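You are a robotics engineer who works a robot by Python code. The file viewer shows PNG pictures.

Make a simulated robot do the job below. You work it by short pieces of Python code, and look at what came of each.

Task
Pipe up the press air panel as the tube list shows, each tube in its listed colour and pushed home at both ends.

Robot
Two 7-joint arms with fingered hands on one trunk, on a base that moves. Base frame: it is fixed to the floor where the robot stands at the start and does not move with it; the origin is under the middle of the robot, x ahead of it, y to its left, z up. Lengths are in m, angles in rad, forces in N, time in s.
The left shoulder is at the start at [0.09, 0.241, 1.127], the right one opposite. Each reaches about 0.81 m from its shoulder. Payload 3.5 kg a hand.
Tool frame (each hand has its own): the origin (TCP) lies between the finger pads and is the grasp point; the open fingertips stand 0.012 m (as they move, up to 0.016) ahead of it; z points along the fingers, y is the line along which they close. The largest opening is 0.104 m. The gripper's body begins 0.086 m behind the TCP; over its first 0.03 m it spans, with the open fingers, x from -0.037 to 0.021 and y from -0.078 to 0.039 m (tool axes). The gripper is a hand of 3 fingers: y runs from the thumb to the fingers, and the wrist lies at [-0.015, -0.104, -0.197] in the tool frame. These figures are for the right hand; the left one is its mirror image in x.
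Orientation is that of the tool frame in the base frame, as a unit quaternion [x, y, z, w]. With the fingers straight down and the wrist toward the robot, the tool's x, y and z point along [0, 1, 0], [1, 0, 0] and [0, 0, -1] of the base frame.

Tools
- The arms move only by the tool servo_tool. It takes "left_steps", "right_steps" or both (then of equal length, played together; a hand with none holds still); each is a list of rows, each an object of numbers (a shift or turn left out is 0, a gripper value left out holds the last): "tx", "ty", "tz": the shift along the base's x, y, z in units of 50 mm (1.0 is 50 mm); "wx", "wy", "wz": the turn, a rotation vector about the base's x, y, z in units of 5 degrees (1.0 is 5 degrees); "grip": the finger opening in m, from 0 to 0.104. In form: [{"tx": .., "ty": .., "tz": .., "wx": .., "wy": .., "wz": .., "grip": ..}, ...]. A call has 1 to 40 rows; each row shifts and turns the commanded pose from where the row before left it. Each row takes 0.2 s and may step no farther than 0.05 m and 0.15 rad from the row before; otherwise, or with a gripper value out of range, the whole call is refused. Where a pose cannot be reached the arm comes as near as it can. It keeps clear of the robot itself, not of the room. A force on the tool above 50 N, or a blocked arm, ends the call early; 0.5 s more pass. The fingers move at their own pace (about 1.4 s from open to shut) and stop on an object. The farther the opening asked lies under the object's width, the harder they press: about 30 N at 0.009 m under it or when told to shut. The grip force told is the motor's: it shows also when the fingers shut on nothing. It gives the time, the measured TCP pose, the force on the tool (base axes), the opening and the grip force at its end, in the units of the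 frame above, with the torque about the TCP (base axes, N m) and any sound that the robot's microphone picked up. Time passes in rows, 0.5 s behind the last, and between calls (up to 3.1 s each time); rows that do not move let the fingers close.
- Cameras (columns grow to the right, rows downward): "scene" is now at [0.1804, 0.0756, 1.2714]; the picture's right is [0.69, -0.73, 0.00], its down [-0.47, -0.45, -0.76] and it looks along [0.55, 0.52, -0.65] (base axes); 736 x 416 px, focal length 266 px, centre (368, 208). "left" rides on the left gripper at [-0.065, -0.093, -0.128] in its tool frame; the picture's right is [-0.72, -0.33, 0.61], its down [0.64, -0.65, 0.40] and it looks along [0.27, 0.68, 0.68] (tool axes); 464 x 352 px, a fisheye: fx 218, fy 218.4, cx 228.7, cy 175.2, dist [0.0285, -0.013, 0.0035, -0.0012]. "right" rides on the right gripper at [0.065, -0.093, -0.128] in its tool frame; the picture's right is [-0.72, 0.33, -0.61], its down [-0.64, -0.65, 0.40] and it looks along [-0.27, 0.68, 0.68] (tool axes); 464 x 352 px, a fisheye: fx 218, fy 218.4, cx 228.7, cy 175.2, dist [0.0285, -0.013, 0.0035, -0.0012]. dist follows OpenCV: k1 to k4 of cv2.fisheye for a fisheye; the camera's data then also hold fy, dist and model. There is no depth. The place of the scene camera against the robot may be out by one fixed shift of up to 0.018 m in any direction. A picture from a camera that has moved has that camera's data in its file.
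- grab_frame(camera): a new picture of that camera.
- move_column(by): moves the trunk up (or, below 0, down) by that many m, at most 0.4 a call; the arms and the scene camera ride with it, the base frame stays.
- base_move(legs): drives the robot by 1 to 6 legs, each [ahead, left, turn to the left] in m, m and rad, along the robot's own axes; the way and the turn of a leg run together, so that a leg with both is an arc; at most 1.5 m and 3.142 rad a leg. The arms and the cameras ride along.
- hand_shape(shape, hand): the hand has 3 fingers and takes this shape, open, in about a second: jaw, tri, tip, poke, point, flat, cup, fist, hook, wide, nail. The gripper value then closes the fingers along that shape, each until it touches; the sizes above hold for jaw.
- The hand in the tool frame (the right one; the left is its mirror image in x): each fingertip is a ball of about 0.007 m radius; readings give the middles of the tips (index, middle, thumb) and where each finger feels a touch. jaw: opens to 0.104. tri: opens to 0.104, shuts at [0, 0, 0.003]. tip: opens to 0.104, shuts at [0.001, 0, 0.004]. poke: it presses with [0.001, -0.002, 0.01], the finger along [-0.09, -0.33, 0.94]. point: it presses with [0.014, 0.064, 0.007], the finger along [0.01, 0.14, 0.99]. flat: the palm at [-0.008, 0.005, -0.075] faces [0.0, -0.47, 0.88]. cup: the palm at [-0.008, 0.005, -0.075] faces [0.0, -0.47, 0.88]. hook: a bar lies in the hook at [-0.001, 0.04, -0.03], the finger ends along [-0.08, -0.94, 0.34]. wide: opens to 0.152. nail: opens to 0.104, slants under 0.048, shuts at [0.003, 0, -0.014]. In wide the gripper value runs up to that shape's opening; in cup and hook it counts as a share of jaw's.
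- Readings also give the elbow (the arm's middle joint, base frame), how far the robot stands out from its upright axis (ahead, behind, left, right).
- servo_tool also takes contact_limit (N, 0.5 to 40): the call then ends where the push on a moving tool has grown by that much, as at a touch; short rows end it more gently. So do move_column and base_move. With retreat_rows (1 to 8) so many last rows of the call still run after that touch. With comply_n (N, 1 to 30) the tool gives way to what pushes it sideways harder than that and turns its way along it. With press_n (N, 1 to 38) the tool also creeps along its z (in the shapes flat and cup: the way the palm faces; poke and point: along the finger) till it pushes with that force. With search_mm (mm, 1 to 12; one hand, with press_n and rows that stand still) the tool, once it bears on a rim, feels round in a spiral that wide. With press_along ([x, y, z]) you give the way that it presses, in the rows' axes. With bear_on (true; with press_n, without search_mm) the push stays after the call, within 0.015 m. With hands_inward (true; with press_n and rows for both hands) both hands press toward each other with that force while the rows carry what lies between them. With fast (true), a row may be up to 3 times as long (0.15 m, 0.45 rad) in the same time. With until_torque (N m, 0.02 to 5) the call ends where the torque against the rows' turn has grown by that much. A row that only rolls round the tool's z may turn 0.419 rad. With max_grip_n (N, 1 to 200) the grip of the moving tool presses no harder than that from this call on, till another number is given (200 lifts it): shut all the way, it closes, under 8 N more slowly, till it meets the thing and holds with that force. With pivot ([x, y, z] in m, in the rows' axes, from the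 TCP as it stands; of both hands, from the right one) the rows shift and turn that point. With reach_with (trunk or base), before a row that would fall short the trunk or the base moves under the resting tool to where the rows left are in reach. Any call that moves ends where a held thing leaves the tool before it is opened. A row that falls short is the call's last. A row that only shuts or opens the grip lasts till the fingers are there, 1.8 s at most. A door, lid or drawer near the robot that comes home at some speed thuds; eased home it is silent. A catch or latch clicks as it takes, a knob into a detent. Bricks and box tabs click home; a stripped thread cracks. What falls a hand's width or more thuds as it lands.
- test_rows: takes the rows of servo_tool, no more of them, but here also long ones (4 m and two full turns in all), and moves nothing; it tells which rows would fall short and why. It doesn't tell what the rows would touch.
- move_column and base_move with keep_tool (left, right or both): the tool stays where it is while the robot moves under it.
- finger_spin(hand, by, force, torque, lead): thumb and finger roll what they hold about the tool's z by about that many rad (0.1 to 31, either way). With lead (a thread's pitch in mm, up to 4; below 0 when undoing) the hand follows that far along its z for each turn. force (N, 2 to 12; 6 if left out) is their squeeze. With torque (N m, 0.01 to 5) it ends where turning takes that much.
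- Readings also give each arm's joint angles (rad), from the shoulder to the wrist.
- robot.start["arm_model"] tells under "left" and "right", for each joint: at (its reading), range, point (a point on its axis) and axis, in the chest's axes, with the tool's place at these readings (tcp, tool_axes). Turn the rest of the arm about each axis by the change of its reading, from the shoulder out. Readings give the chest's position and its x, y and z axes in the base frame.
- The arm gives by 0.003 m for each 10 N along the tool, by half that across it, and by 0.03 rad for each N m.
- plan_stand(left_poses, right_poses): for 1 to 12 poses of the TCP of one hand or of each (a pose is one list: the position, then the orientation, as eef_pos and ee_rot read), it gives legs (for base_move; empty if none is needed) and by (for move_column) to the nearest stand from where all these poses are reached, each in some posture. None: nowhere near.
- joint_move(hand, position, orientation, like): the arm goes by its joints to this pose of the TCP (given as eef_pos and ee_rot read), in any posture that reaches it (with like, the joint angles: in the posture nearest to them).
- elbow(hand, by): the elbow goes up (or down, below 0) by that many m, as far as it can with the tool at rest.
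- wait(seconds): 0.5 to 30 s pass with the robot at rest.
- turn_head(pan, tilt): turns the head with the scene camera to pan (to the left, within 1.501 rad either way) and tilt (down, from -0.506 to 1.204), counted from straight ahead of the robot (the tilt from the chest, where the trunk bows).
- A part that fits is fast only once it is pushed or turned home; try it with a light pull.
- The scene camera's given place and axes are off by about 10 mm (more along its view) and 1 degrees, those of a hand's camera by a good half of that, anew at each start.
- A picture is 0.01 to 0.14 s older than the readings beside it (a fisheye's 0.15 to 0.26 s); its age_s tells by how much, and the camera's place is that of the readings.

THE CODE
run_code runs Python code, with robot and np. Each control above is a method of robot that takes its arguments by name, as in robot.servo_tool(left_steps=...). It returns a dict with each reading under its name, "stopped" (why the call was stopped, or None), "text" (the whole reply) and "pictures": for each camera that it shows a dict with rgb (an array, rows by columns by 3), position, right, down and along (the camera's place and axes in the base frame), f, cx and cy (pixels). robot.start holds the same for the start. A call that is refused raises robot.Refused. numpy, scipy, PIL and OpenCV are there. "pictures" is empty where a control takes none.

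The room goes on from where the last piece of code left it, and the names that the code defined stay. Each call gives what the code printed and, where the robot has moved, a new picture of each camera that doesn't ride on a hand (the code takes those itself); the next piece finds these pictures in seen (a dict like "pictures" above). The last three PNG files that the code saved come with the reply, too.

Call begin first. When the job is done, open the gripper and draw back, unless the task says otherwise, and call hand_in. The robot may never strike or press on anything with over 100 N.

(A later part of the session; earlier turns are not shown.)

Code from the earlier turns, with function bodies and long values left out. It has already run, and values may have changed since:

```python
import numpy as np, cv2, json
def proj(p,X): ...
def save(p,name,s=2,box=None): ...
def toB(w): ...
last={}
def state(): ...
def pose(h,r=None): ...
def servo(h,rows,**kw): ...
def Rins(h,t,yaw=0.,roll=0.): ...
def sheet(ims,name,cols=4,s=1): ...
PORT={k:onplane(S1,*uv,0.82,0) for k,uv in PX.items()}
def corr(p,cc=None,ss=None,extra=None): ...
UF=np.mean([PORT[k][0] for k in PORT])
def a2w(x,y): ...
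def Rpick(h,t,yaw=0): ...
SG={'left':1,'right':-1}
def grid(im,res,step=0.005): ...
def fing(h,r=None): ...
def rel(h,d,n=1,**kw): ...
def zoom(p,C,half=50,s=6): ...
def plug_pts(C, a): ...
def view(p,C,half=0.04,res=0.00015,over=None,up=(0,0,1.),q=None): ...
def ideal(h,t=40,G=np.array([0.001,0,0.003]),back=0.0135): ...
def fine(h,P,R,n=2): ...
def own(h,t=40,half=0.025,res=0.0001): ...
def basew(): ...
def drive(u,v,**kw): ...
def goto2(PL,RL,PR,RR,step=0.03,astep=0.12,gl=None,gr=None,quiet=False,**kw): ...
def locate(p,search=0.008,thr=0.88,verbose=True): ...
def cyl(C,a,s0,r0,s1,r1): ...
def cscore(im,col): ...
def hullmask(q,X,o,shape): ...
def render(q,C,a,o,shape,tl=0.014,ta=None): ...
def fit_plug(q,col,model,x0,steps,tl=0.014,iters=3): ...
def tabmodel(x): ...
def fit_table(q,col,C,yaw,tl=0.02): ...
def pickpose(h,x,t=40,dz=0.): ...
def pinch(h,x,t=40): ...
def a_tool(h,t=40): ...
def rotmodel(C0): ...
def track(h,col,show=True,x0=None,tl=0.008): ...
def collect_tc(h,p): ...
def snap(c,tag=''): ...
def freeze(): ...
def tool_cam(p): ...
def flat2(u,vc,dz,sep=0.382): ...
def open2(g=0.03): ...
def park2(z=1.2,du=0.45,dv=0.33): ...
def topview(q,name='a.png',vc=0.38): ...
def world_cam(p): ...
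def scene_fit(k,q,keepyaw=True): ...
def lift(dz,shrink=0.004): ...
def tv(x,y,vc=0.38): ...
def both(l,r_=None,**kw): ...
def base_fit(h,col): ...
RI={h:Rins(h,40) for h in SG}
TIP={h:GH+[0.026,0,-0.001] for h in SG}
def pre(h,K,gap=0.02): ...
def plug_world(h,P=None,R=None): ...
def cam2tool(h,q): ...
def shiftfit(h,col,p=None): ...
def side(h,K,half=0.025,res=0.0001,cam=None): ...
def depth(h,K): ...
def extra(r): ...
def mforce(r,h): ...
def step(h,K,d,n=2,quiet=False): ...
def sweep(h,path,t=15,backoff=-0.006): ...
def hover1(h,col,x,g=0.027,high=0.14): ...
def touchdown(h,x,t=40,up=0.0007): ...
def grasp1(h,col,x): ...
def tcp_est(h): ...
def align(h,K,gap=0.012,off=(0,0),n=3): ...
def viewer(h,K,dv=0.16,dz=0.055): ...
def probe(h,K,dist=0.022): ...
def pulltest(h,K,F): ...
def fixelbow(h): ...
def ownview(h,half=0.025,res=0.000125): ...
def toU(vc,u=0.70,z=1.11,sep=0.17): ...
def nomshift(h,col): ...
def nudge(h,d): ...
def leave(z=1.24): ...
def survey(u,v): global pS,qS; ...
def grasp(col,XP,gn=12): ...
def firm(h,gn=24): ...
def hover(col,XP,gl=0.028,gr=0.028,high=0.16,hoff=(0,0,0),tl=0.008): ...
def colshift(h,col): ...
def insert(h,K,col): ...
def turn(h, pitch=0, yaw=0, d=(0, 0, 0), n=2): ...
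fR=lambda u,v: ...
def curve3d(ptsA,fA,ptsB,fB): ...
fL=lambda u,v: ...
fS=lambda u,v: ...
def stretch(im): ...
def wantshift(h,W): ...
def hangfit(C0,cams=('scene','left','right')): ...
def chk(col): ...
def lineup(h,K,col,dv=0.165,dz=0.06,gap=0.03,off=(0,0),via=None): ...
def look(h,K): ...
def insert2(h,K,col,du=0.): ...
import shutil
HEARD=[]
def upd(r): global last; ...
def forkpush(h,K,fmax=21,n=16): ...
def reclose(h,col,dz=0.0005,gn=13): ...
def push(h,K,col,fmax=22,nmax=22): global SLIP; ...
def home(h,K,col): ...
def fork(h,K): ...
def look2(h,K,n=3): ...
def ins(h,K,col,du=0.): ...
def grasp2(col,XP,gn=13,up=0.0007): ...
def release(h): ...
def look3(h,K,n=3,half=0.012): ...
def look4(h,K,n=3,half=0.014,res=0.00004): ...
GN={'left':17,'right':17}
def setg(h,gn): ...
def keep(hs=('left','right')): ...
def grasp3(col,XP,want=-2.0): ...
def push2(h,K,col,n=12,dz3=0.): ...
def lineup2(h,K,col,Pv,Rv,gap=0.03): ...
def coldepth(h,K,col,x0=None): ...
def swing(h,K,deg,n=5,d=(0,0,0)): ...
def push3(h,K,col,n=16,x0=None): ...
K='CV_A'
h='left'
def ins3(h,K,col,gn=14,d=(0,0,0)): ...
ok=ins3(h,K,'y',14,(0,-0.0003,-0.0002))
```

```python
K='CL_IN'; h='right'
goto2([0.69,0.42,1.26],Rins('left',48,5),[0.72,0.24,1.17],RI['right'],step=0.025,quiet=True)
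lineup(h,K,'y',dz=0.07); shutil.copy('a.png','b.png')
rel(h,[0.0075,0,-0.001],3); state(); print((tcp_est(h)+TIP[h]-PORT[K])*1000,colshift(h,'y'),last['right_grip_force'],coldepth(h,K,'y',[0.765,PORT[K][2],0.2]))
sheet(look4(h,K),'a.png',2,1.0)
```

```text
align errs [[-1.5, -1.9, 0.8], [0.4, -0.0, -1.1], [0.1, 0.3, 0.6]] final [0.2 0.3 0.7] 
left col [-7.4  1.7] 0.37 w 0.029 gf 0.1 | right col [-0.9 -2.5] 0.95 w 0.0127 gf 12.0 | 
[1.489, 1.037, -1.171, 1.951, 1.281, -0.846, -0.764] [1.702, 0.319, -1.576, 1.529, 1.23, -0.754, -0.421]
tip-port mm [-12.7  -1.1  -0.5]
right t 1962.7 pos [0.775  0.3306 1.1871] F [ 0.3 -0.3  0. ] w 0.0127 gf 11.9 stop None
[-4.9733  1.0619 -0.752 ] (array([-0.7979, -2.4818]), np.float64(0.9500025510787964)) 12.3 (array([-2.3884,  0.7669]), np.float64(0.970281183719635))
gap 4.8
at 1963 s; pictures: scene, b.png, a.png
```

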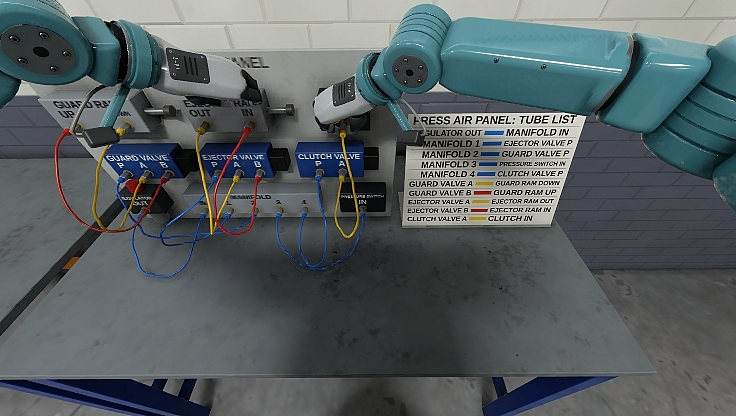

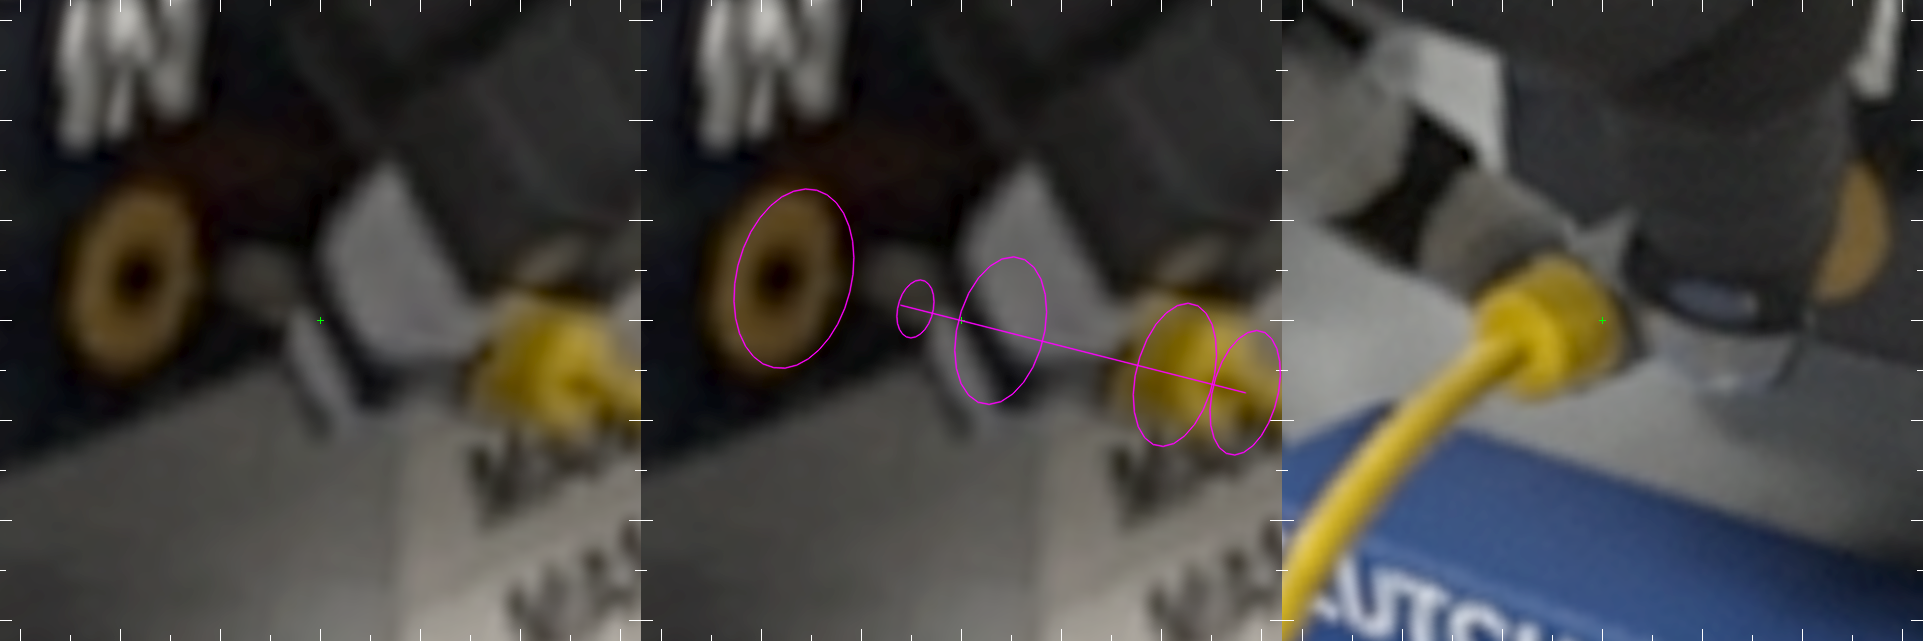

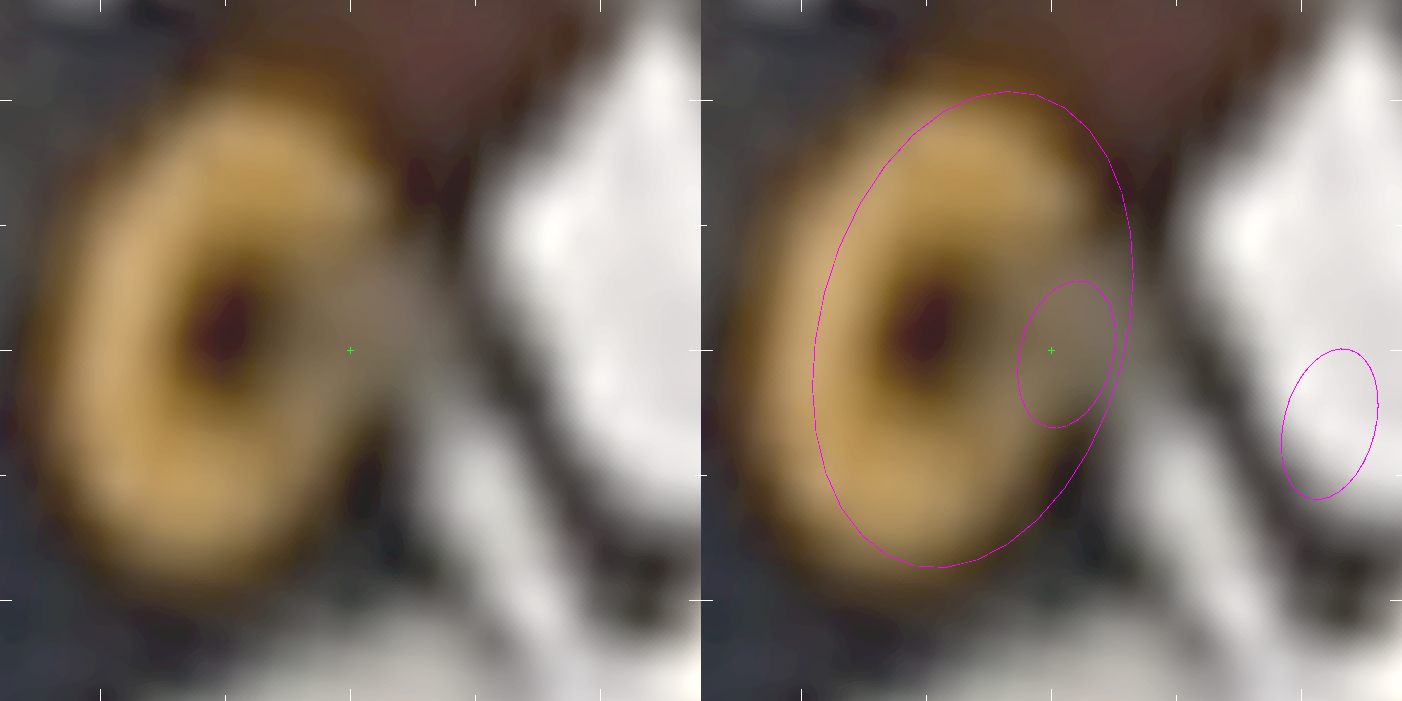

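```python
ok=ins3(h,K,'y',15,(0,-0.0002,-0.0011)); print(ok)
```

```text
right t 1966.1 pos [0.7862 0.3306 1.1866] F [-0.6 -0.8 -0.1] w 0.0121 gf 9.5 stop stopped in row 8 (right hand): the force on the tool changed by as much as was asked; the commanded pose now lies on the row's line, as far along as the tool got
probe depth 6.3 lat [ 0.1 -1.9] 
collar [-0.8 -2.4] -> [-1.8 -3.1] 0.95
   [heard snap at 1974.8]
5.5/7.5,0.8:[-2, -1, 0](-1.6,-3.0)g7 | 5.9/8.1,1.4:[-3, 0, 0](-2.4,-3.1)g15 | 9.1/10.2,0.1:[-4, 0, 0](-2.5,-3.1)g15 | 9.5/9.0,-0.0:[-4, 0, 0](-2.4,-3.1)g15 | 9.6/9.2,0.3:[-6, -1, 0](-2.4,-2.8)g15 | 10.3/7.4,0.5:[-7, -1, 0](-2.2,-2.7)g15 | 10.2/9.3,0.3:[-9, -2, 0](-2.3,-2.4)g15 | 10.5/9.2,0.4:[-9, -1, 0](-2.2,-2.4)g15 | 13.1/10.0,0.4:[-11, -1, 0](-2.3,-2.2)g15 | 13.9/13.9,1.2:[-13, -2, 0](-2.6,-1.7)g14 | 17.5/16.2,1.5:[-11, -1, 1](-3.1,-0.8)g15 True 
  tips [[0.0012, 0.0116, 0.004], [-0.008, -0.0024, -0.0584], [0.0013, -0.0132, 0.0029]] touch [[0.0014, 0.0078, 0.0043], None, [0.0014, -0.0081, 0.0037]] w 0.0122 gf 15.2
pull 16.2:-4.3 | 15.7:-1.9 | 15.6:0.9 | 15.4:3.7 holds
view from left dist 0.331 dir [ 0.63 -0.71 -0.3 ]
view from right dist 0.254 dir [ 0.77  0.37 -0.52]
True
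at 1983 s; pictures: scene, a.png
```

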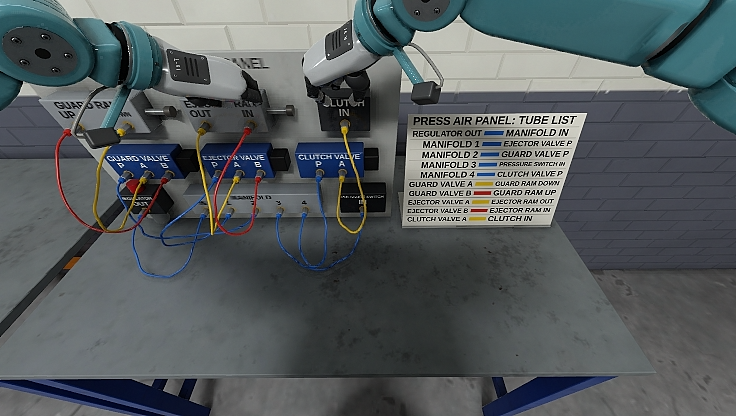

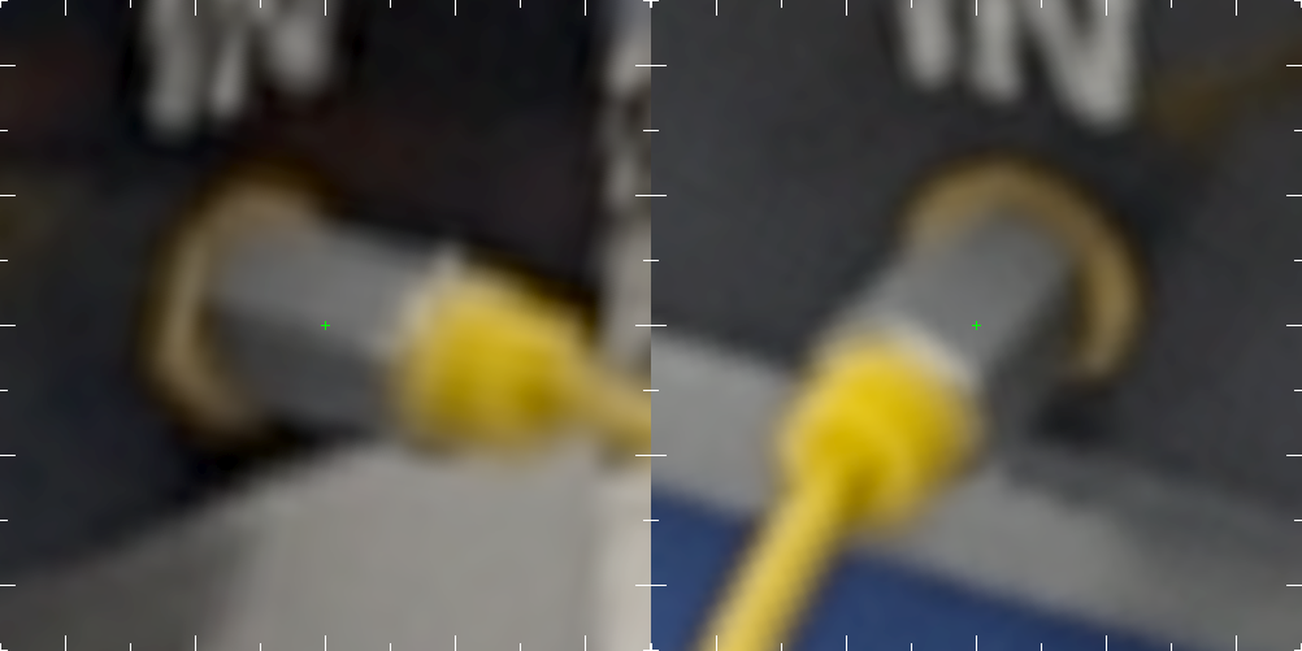

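```python
leave(1.29); park2(z=1.26,du=0.42)
drive(0.17,0.06); state(); p1=snap('scene'); q1=corr(p1)
save(p1,'b.png',5,box=(300,100,500,235))
drive(0.17,0.58); state(); p2=snap('scene')
save(p2,'a.png',4.4,box=(165,45,585,295))
```

```text
base [ 0.1757  0.0623 -0.0006] None
base [0.167  0.5769 0.0014] None
at 1995 s; pictures: scene, b.png, a.png
```

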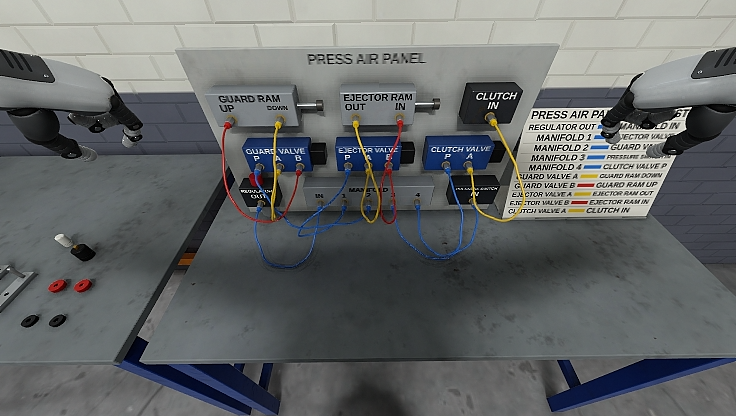

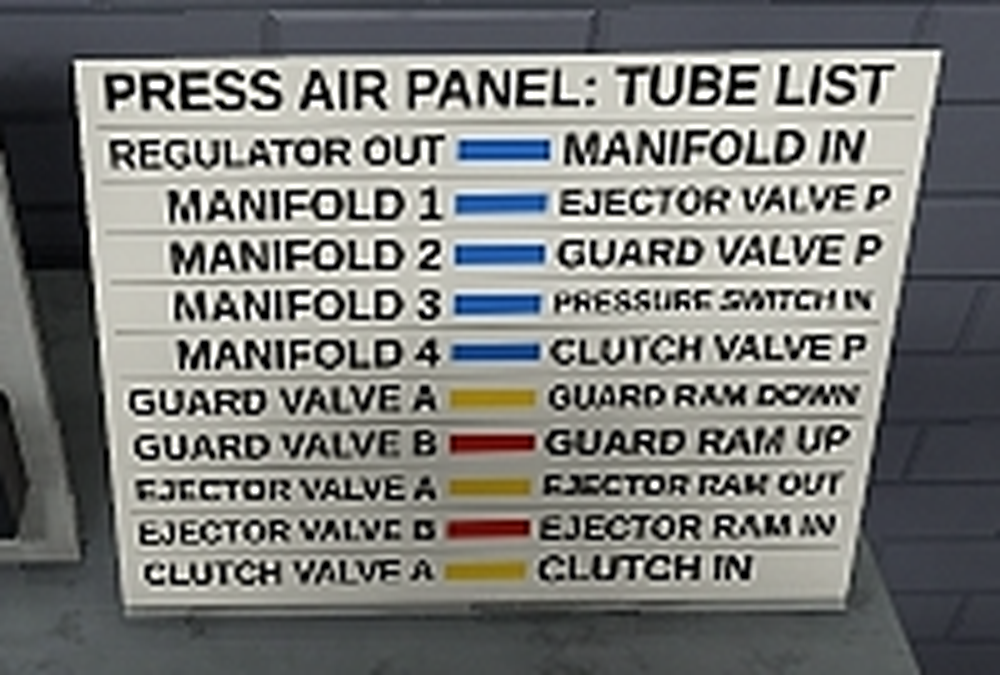

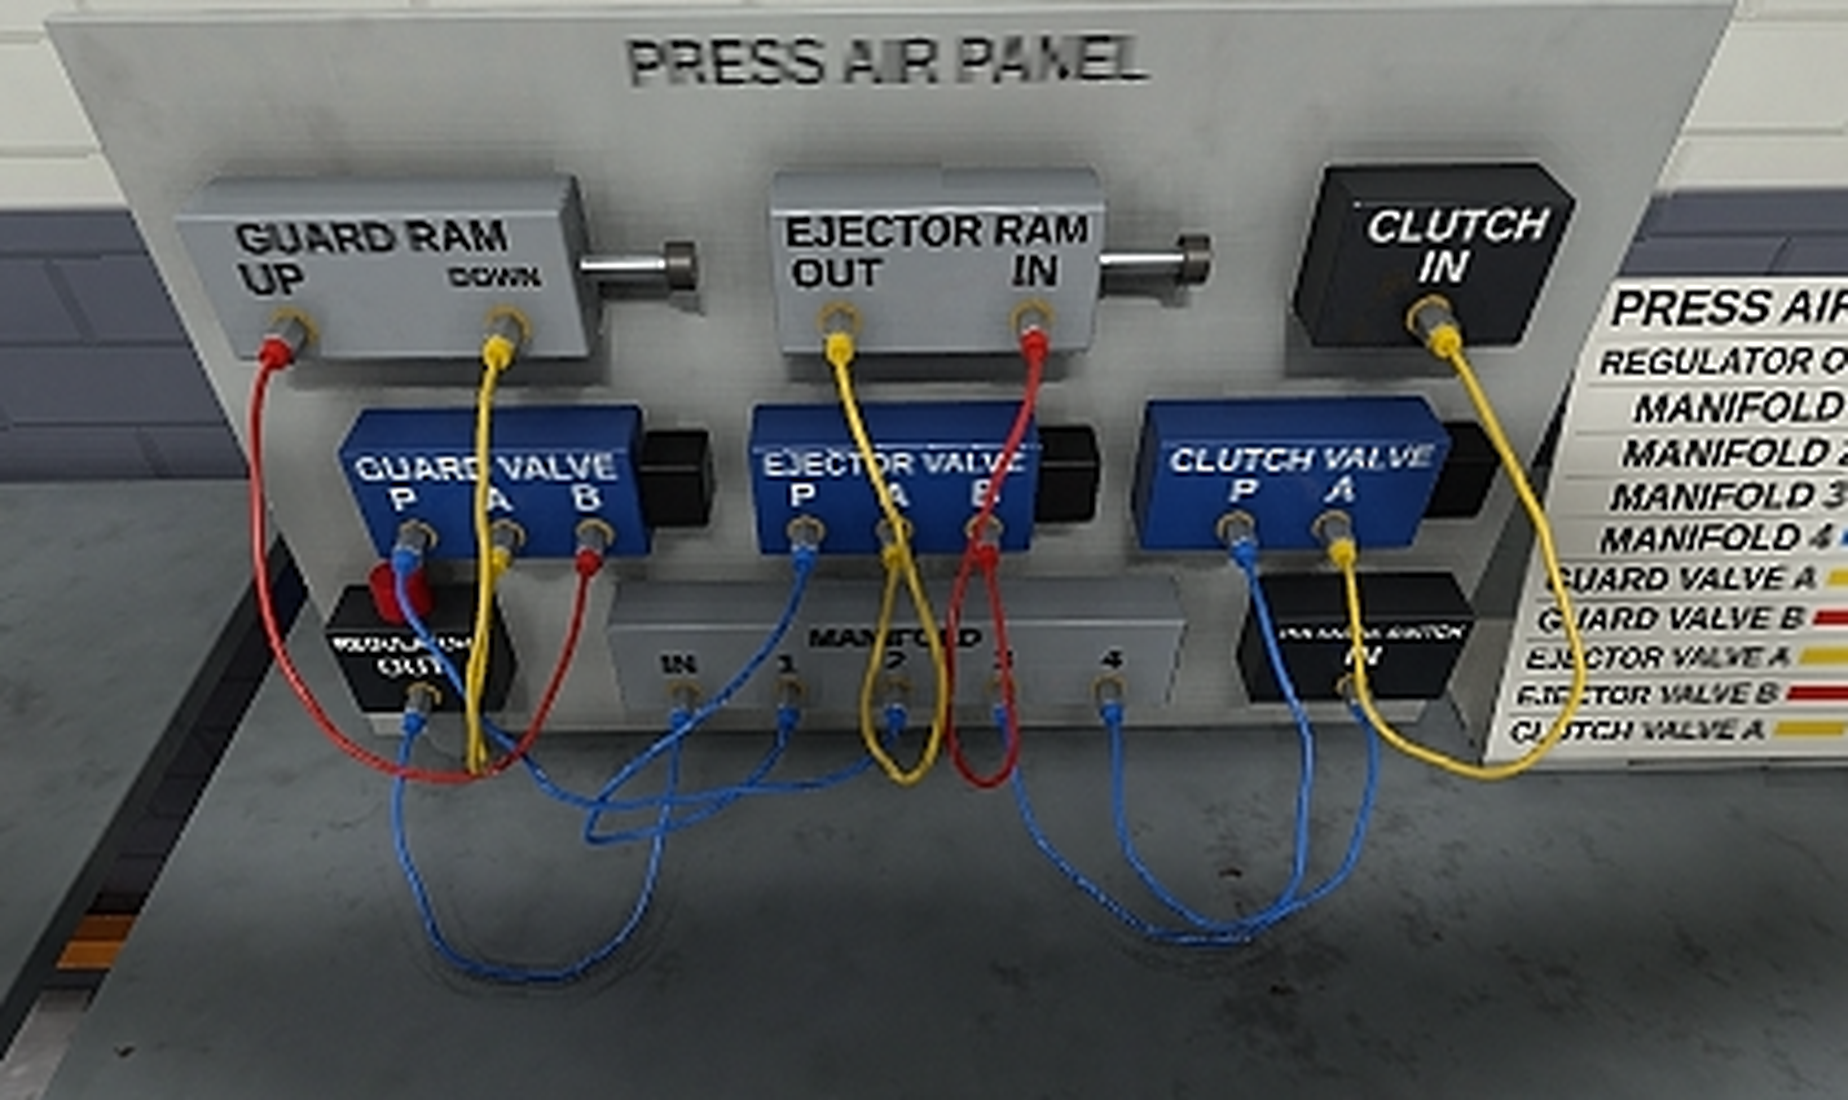

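```python
CK={'REG':'b','M_IN':'b','M1':'b','M2':'b','M3':'b','M4':'b','PS':'b','GV_P':'b','EV_P':'b','CV_P':'b','GV_A':'y','GR_DN':'y','GV_B':'r','GR_UP':'r','EV_A':'y','ER_OUT':'y','EV_B':'r','ER_IN':'r','CV_A':'y','CL_IN':'y'}
VIEWS=[]
drive(0.13,0.58)
for vl,vr,z in((0.98,0.20,1.22),(0.82,0.36,1.22),(0.70,0.46,1.20),(0.70,0.46,1.06),(0.82,0.33,1.04),(0.98,0.18,1.04)):
    goto2([0.615,vl,z],Rins('left',52,8),[0.615,vr,z],Rins('right',52,-8),quiet=True); state()
    VIEWS+= [corr(snap('left')),corr(snap('right'))]
park2(z=1.2,du=0.42)
tiles=[]; t=np.linspace(0,2*np.pi,33); cs=np.stack([0*t,np.cos(t),np.sin(t)],1)
for K,col in CK.items():
    res=[]
    for q in VIEWS:
        d=PORT[K]-q['position']; D=np.linalg.norm(d); sn=np.sqrt(1-(d[0]/D)**2)
        if sn<0.5 or D>0.56: continue
        uv=proj(q,PORT[K][None])[0]
        if not(25<uv[0]<440 and 25<uv[1]<330): continue
        dn=d/D; e1=np.cross(dn,[0,0,1.]);e1/=np.linalg.norm(e1);e2=np.cross(dn,e1); C=PORT[K]-[0.025,0,0]
        try: x,sc=fit_plug(q,col,lambda x:(C+x[0]*e1+x[1]*e2,np.array([1.,0,0])),[0,0],[0.002,0.002],0.003,iters=2)
        except Exception as e: continue
        ax=np.array([e1[0],e2[0]]); du=x@ax/(ax@ax); perp=np.linalg.norm(x-du*ax)
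        if sc>0.88 and perp<0.003: res.append((sn/D,du*1000,q))
    res.sort(key=lambda r:-r[0]); print(K,[round(float(r[1]),1) for r in res])
    if res:
        im=view(res[0][2],PORT[K]-[0.014,0,0],0.022,0.00012,q=res[0][2])[0].copy()
    else: im=np.zeros((367,367,3),np.uint8)
    cv2.putText(im,K,(12,40),cv2.FONT_HERSHEY_SIMPLEX,0.8,(255,255,255),2); tiles.append(im)
sheet(tiles,'a.png',5,1.0)
```

```text
base [ 0.1242  0.5825 -0.0006] None
REG [0.1, -1.6, -3.8]
M_IN [1.2, -2.1, 2.3, -2.8]
M1 [5.5, 1.8, -0.5, -0.9]
M2 [-2.7, 3.4, -2.1, -0.1, -0.4, -0.6]
M3 [-0.5, 0.7, 1.5, -1.4, -3.5, -2.5]
M4 [1.7, 0.6, 0.7, 2.1, 4.4]
PS [1.4, 3.5, -0.9]
GV_P []
EV_P []
CV_P []
GV_A [0.8, -2.0, -0.8, 0.5]
GR_DN [0.6, -3.5]
GV_B [-2.9, -1.5, -3.1, -0.7]
GR_UP []
EV_A [-0.2, 1.6, -0.3, 2.9]
ER_OUT [0.8, -0.1]
EV_B [-1.3, -0.8, 2.6, 0.7, -0.0]
ER_IN [2.0, 0.0]
CV_A [2.4, -0.8]
CL_IN []
at 2016 s; pictures: scene, a.png
```

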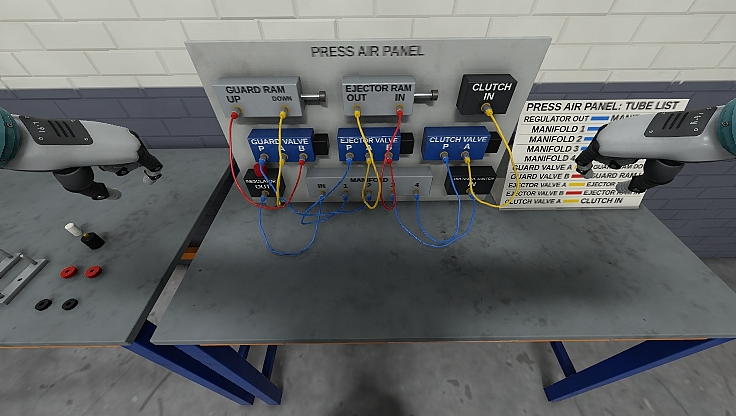

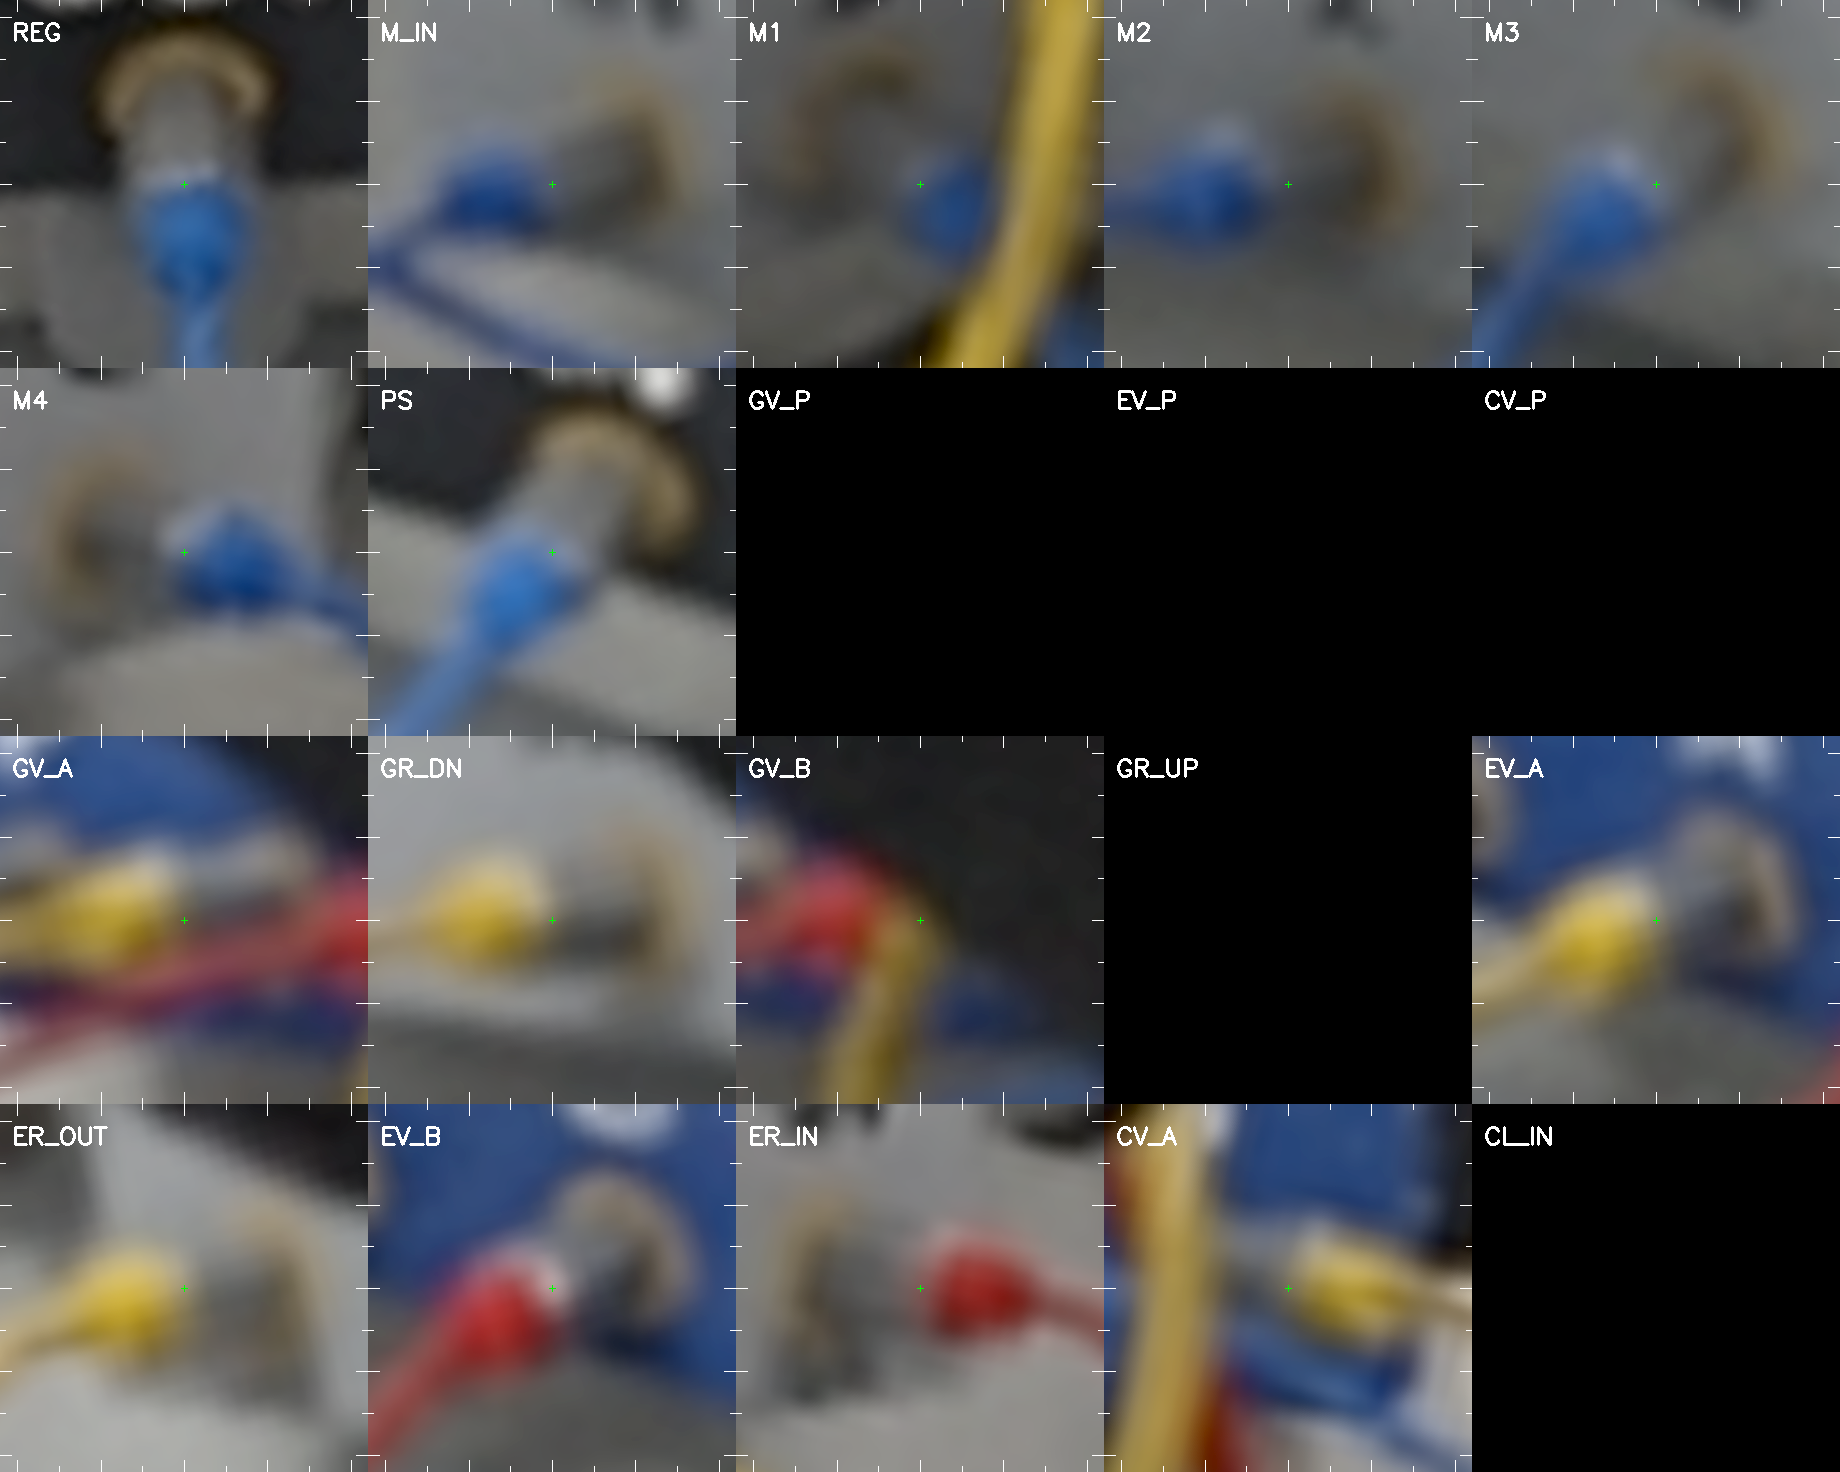

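```python
drive(0.18,0.58); V2=[]
for PL,PR in(([0.72,1.01,1.26],[0.72,0.14,1.26]),([0.74,1.01,1.14],[0.73,0.14,1.18]),([0.66,1.0,1.30],[0.66,0.16,1.30]),([0.73,0.76,1.28],[0.73,0.46,1.28])):
    goto2(PL,Rins('left',52,8),PR,Rins('right',52,-8),quiet=True); state(); V2.append({'left':corr(snap('left')),'right':corr(snap('right'))})
goto2([0.62,0.80,1.30],None,[0.62,0.38,1.30],None,quiet=True); park2(z=1.22,du=0.40)
tiles=[]
for K,i,c in(('GR_UP',0,'left'),('GV_P',1,'left'),('GV_A',1,'left'),('GV_B',1,'left'),('GV_B',3,'left'),('EV_P',3,'left'),('CV_P',1,'right'),('CV_A',1,'right'),('CL_IN',0,'right'),('M2',3,'left')):
    q=V2[i][c]; C=PORT[K]-[0.025,0,0]
    im=view(q,PORT[K]-[0.014,0,0],0.022,0.00012,q=q,over=[PORT[K]+0.0098*cs,C+[0.004,0,0]+0.007*cs,C-[0.004,0,0]+0.006*cs])[0].copy()
    cv2.putText(im,K,(12,40),cv2.FONT_HERSHEY_SIMPLEX,0.8,(255,255,255),2); tiles.append(im)
sheet(tiles,'a.png',5,1.05)
```

```text
base [0.1816 0.5769 0.0014] None
at 2031 s; pictures: scene, a.png
```

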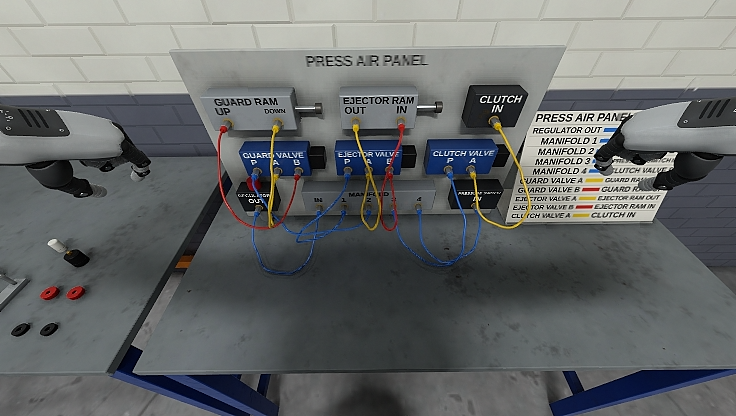

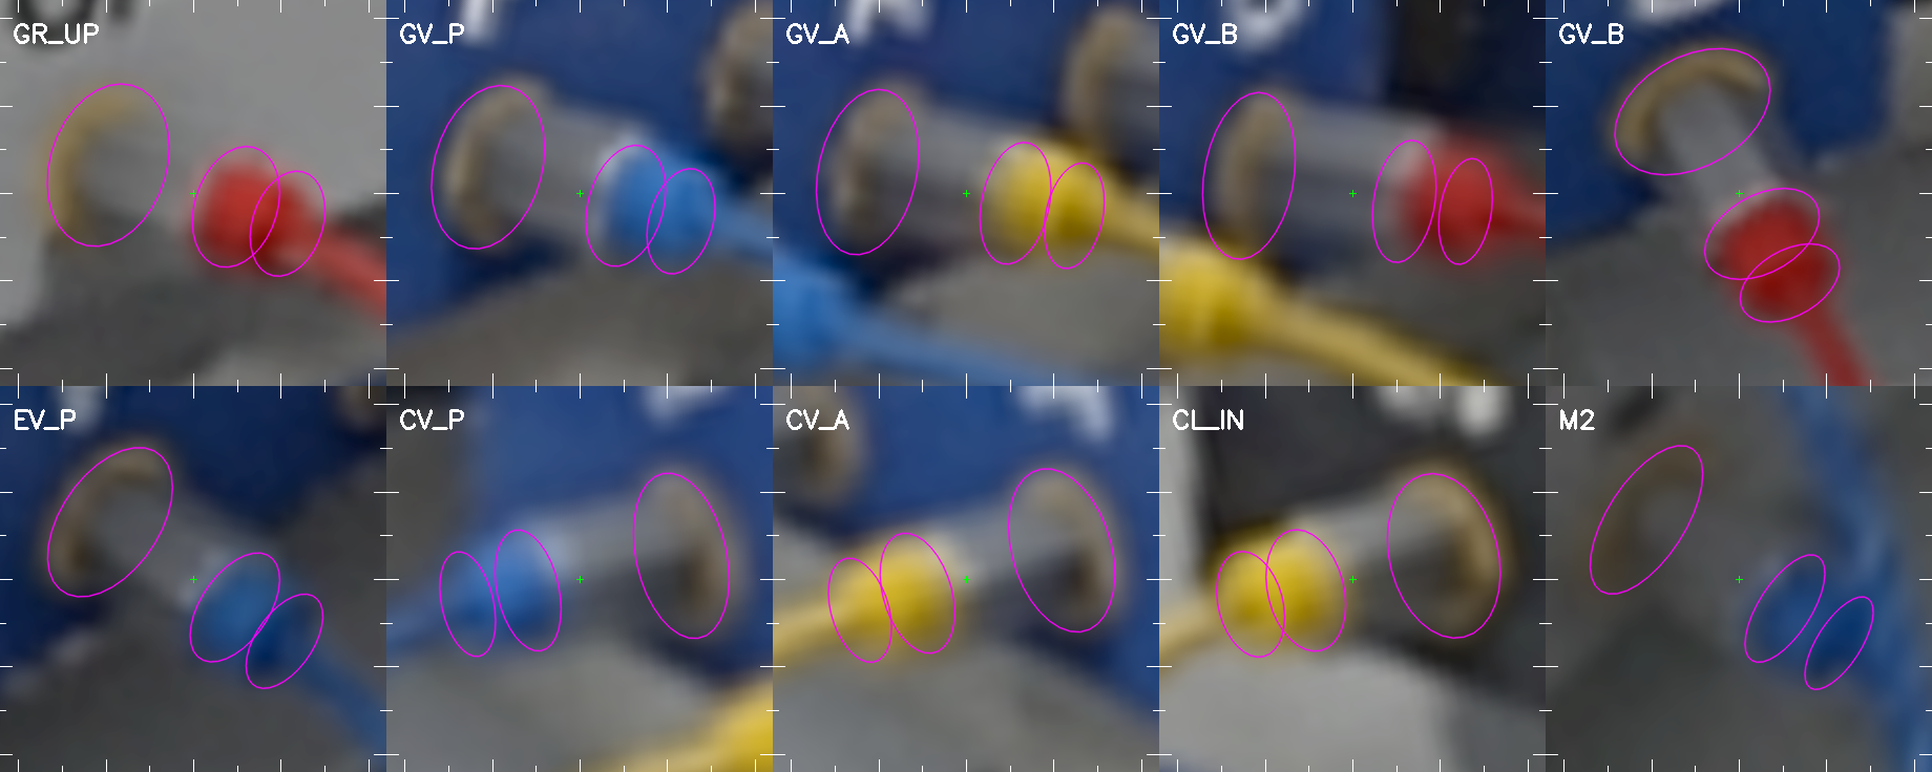

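```python
both([{'grip':0.08},{},{}]); drive(-0.12,0.55); upd(robot.wait(seconds=3))
print(pose('left')[0],pose('right')[0],last['left_gripper_width'],last['right_gripper_width'],HEARD[-3:])
save(snap('scene'),'a.png',2)
```

```text
base [-0.1147  0.553  -0.0006] None
[0.2812 0.8802 1.2204] [0.2808 0.2186 1.2221] 0.0794 0.0824 [(1871.3, 'snap'), (1946.5, 'snap'), (1974.8, 'snap')]
at 2038 s; pictures: scene, a.png
```

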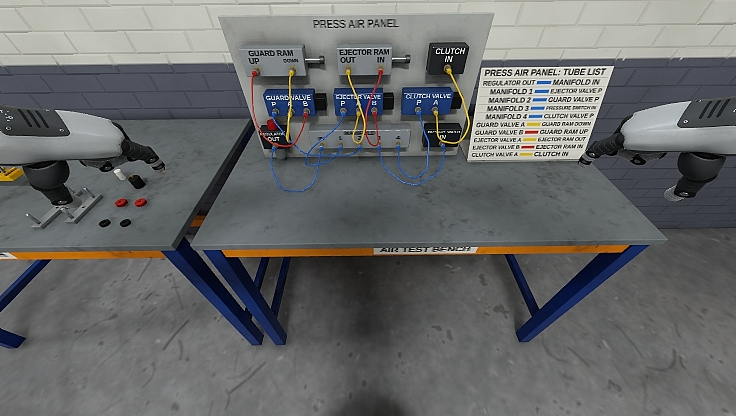

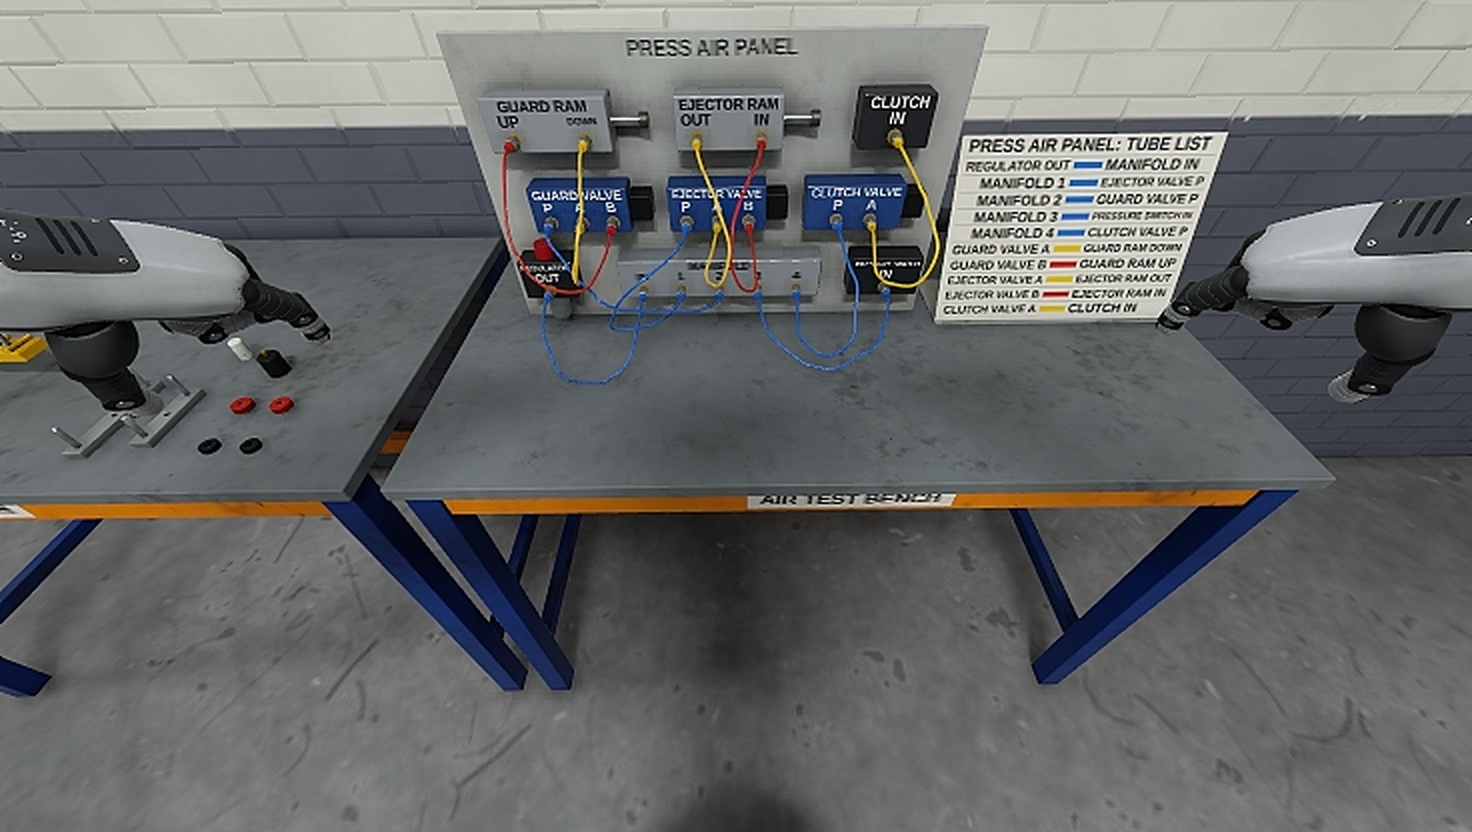

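Request:
hand_in()

```text
Handed in.
```

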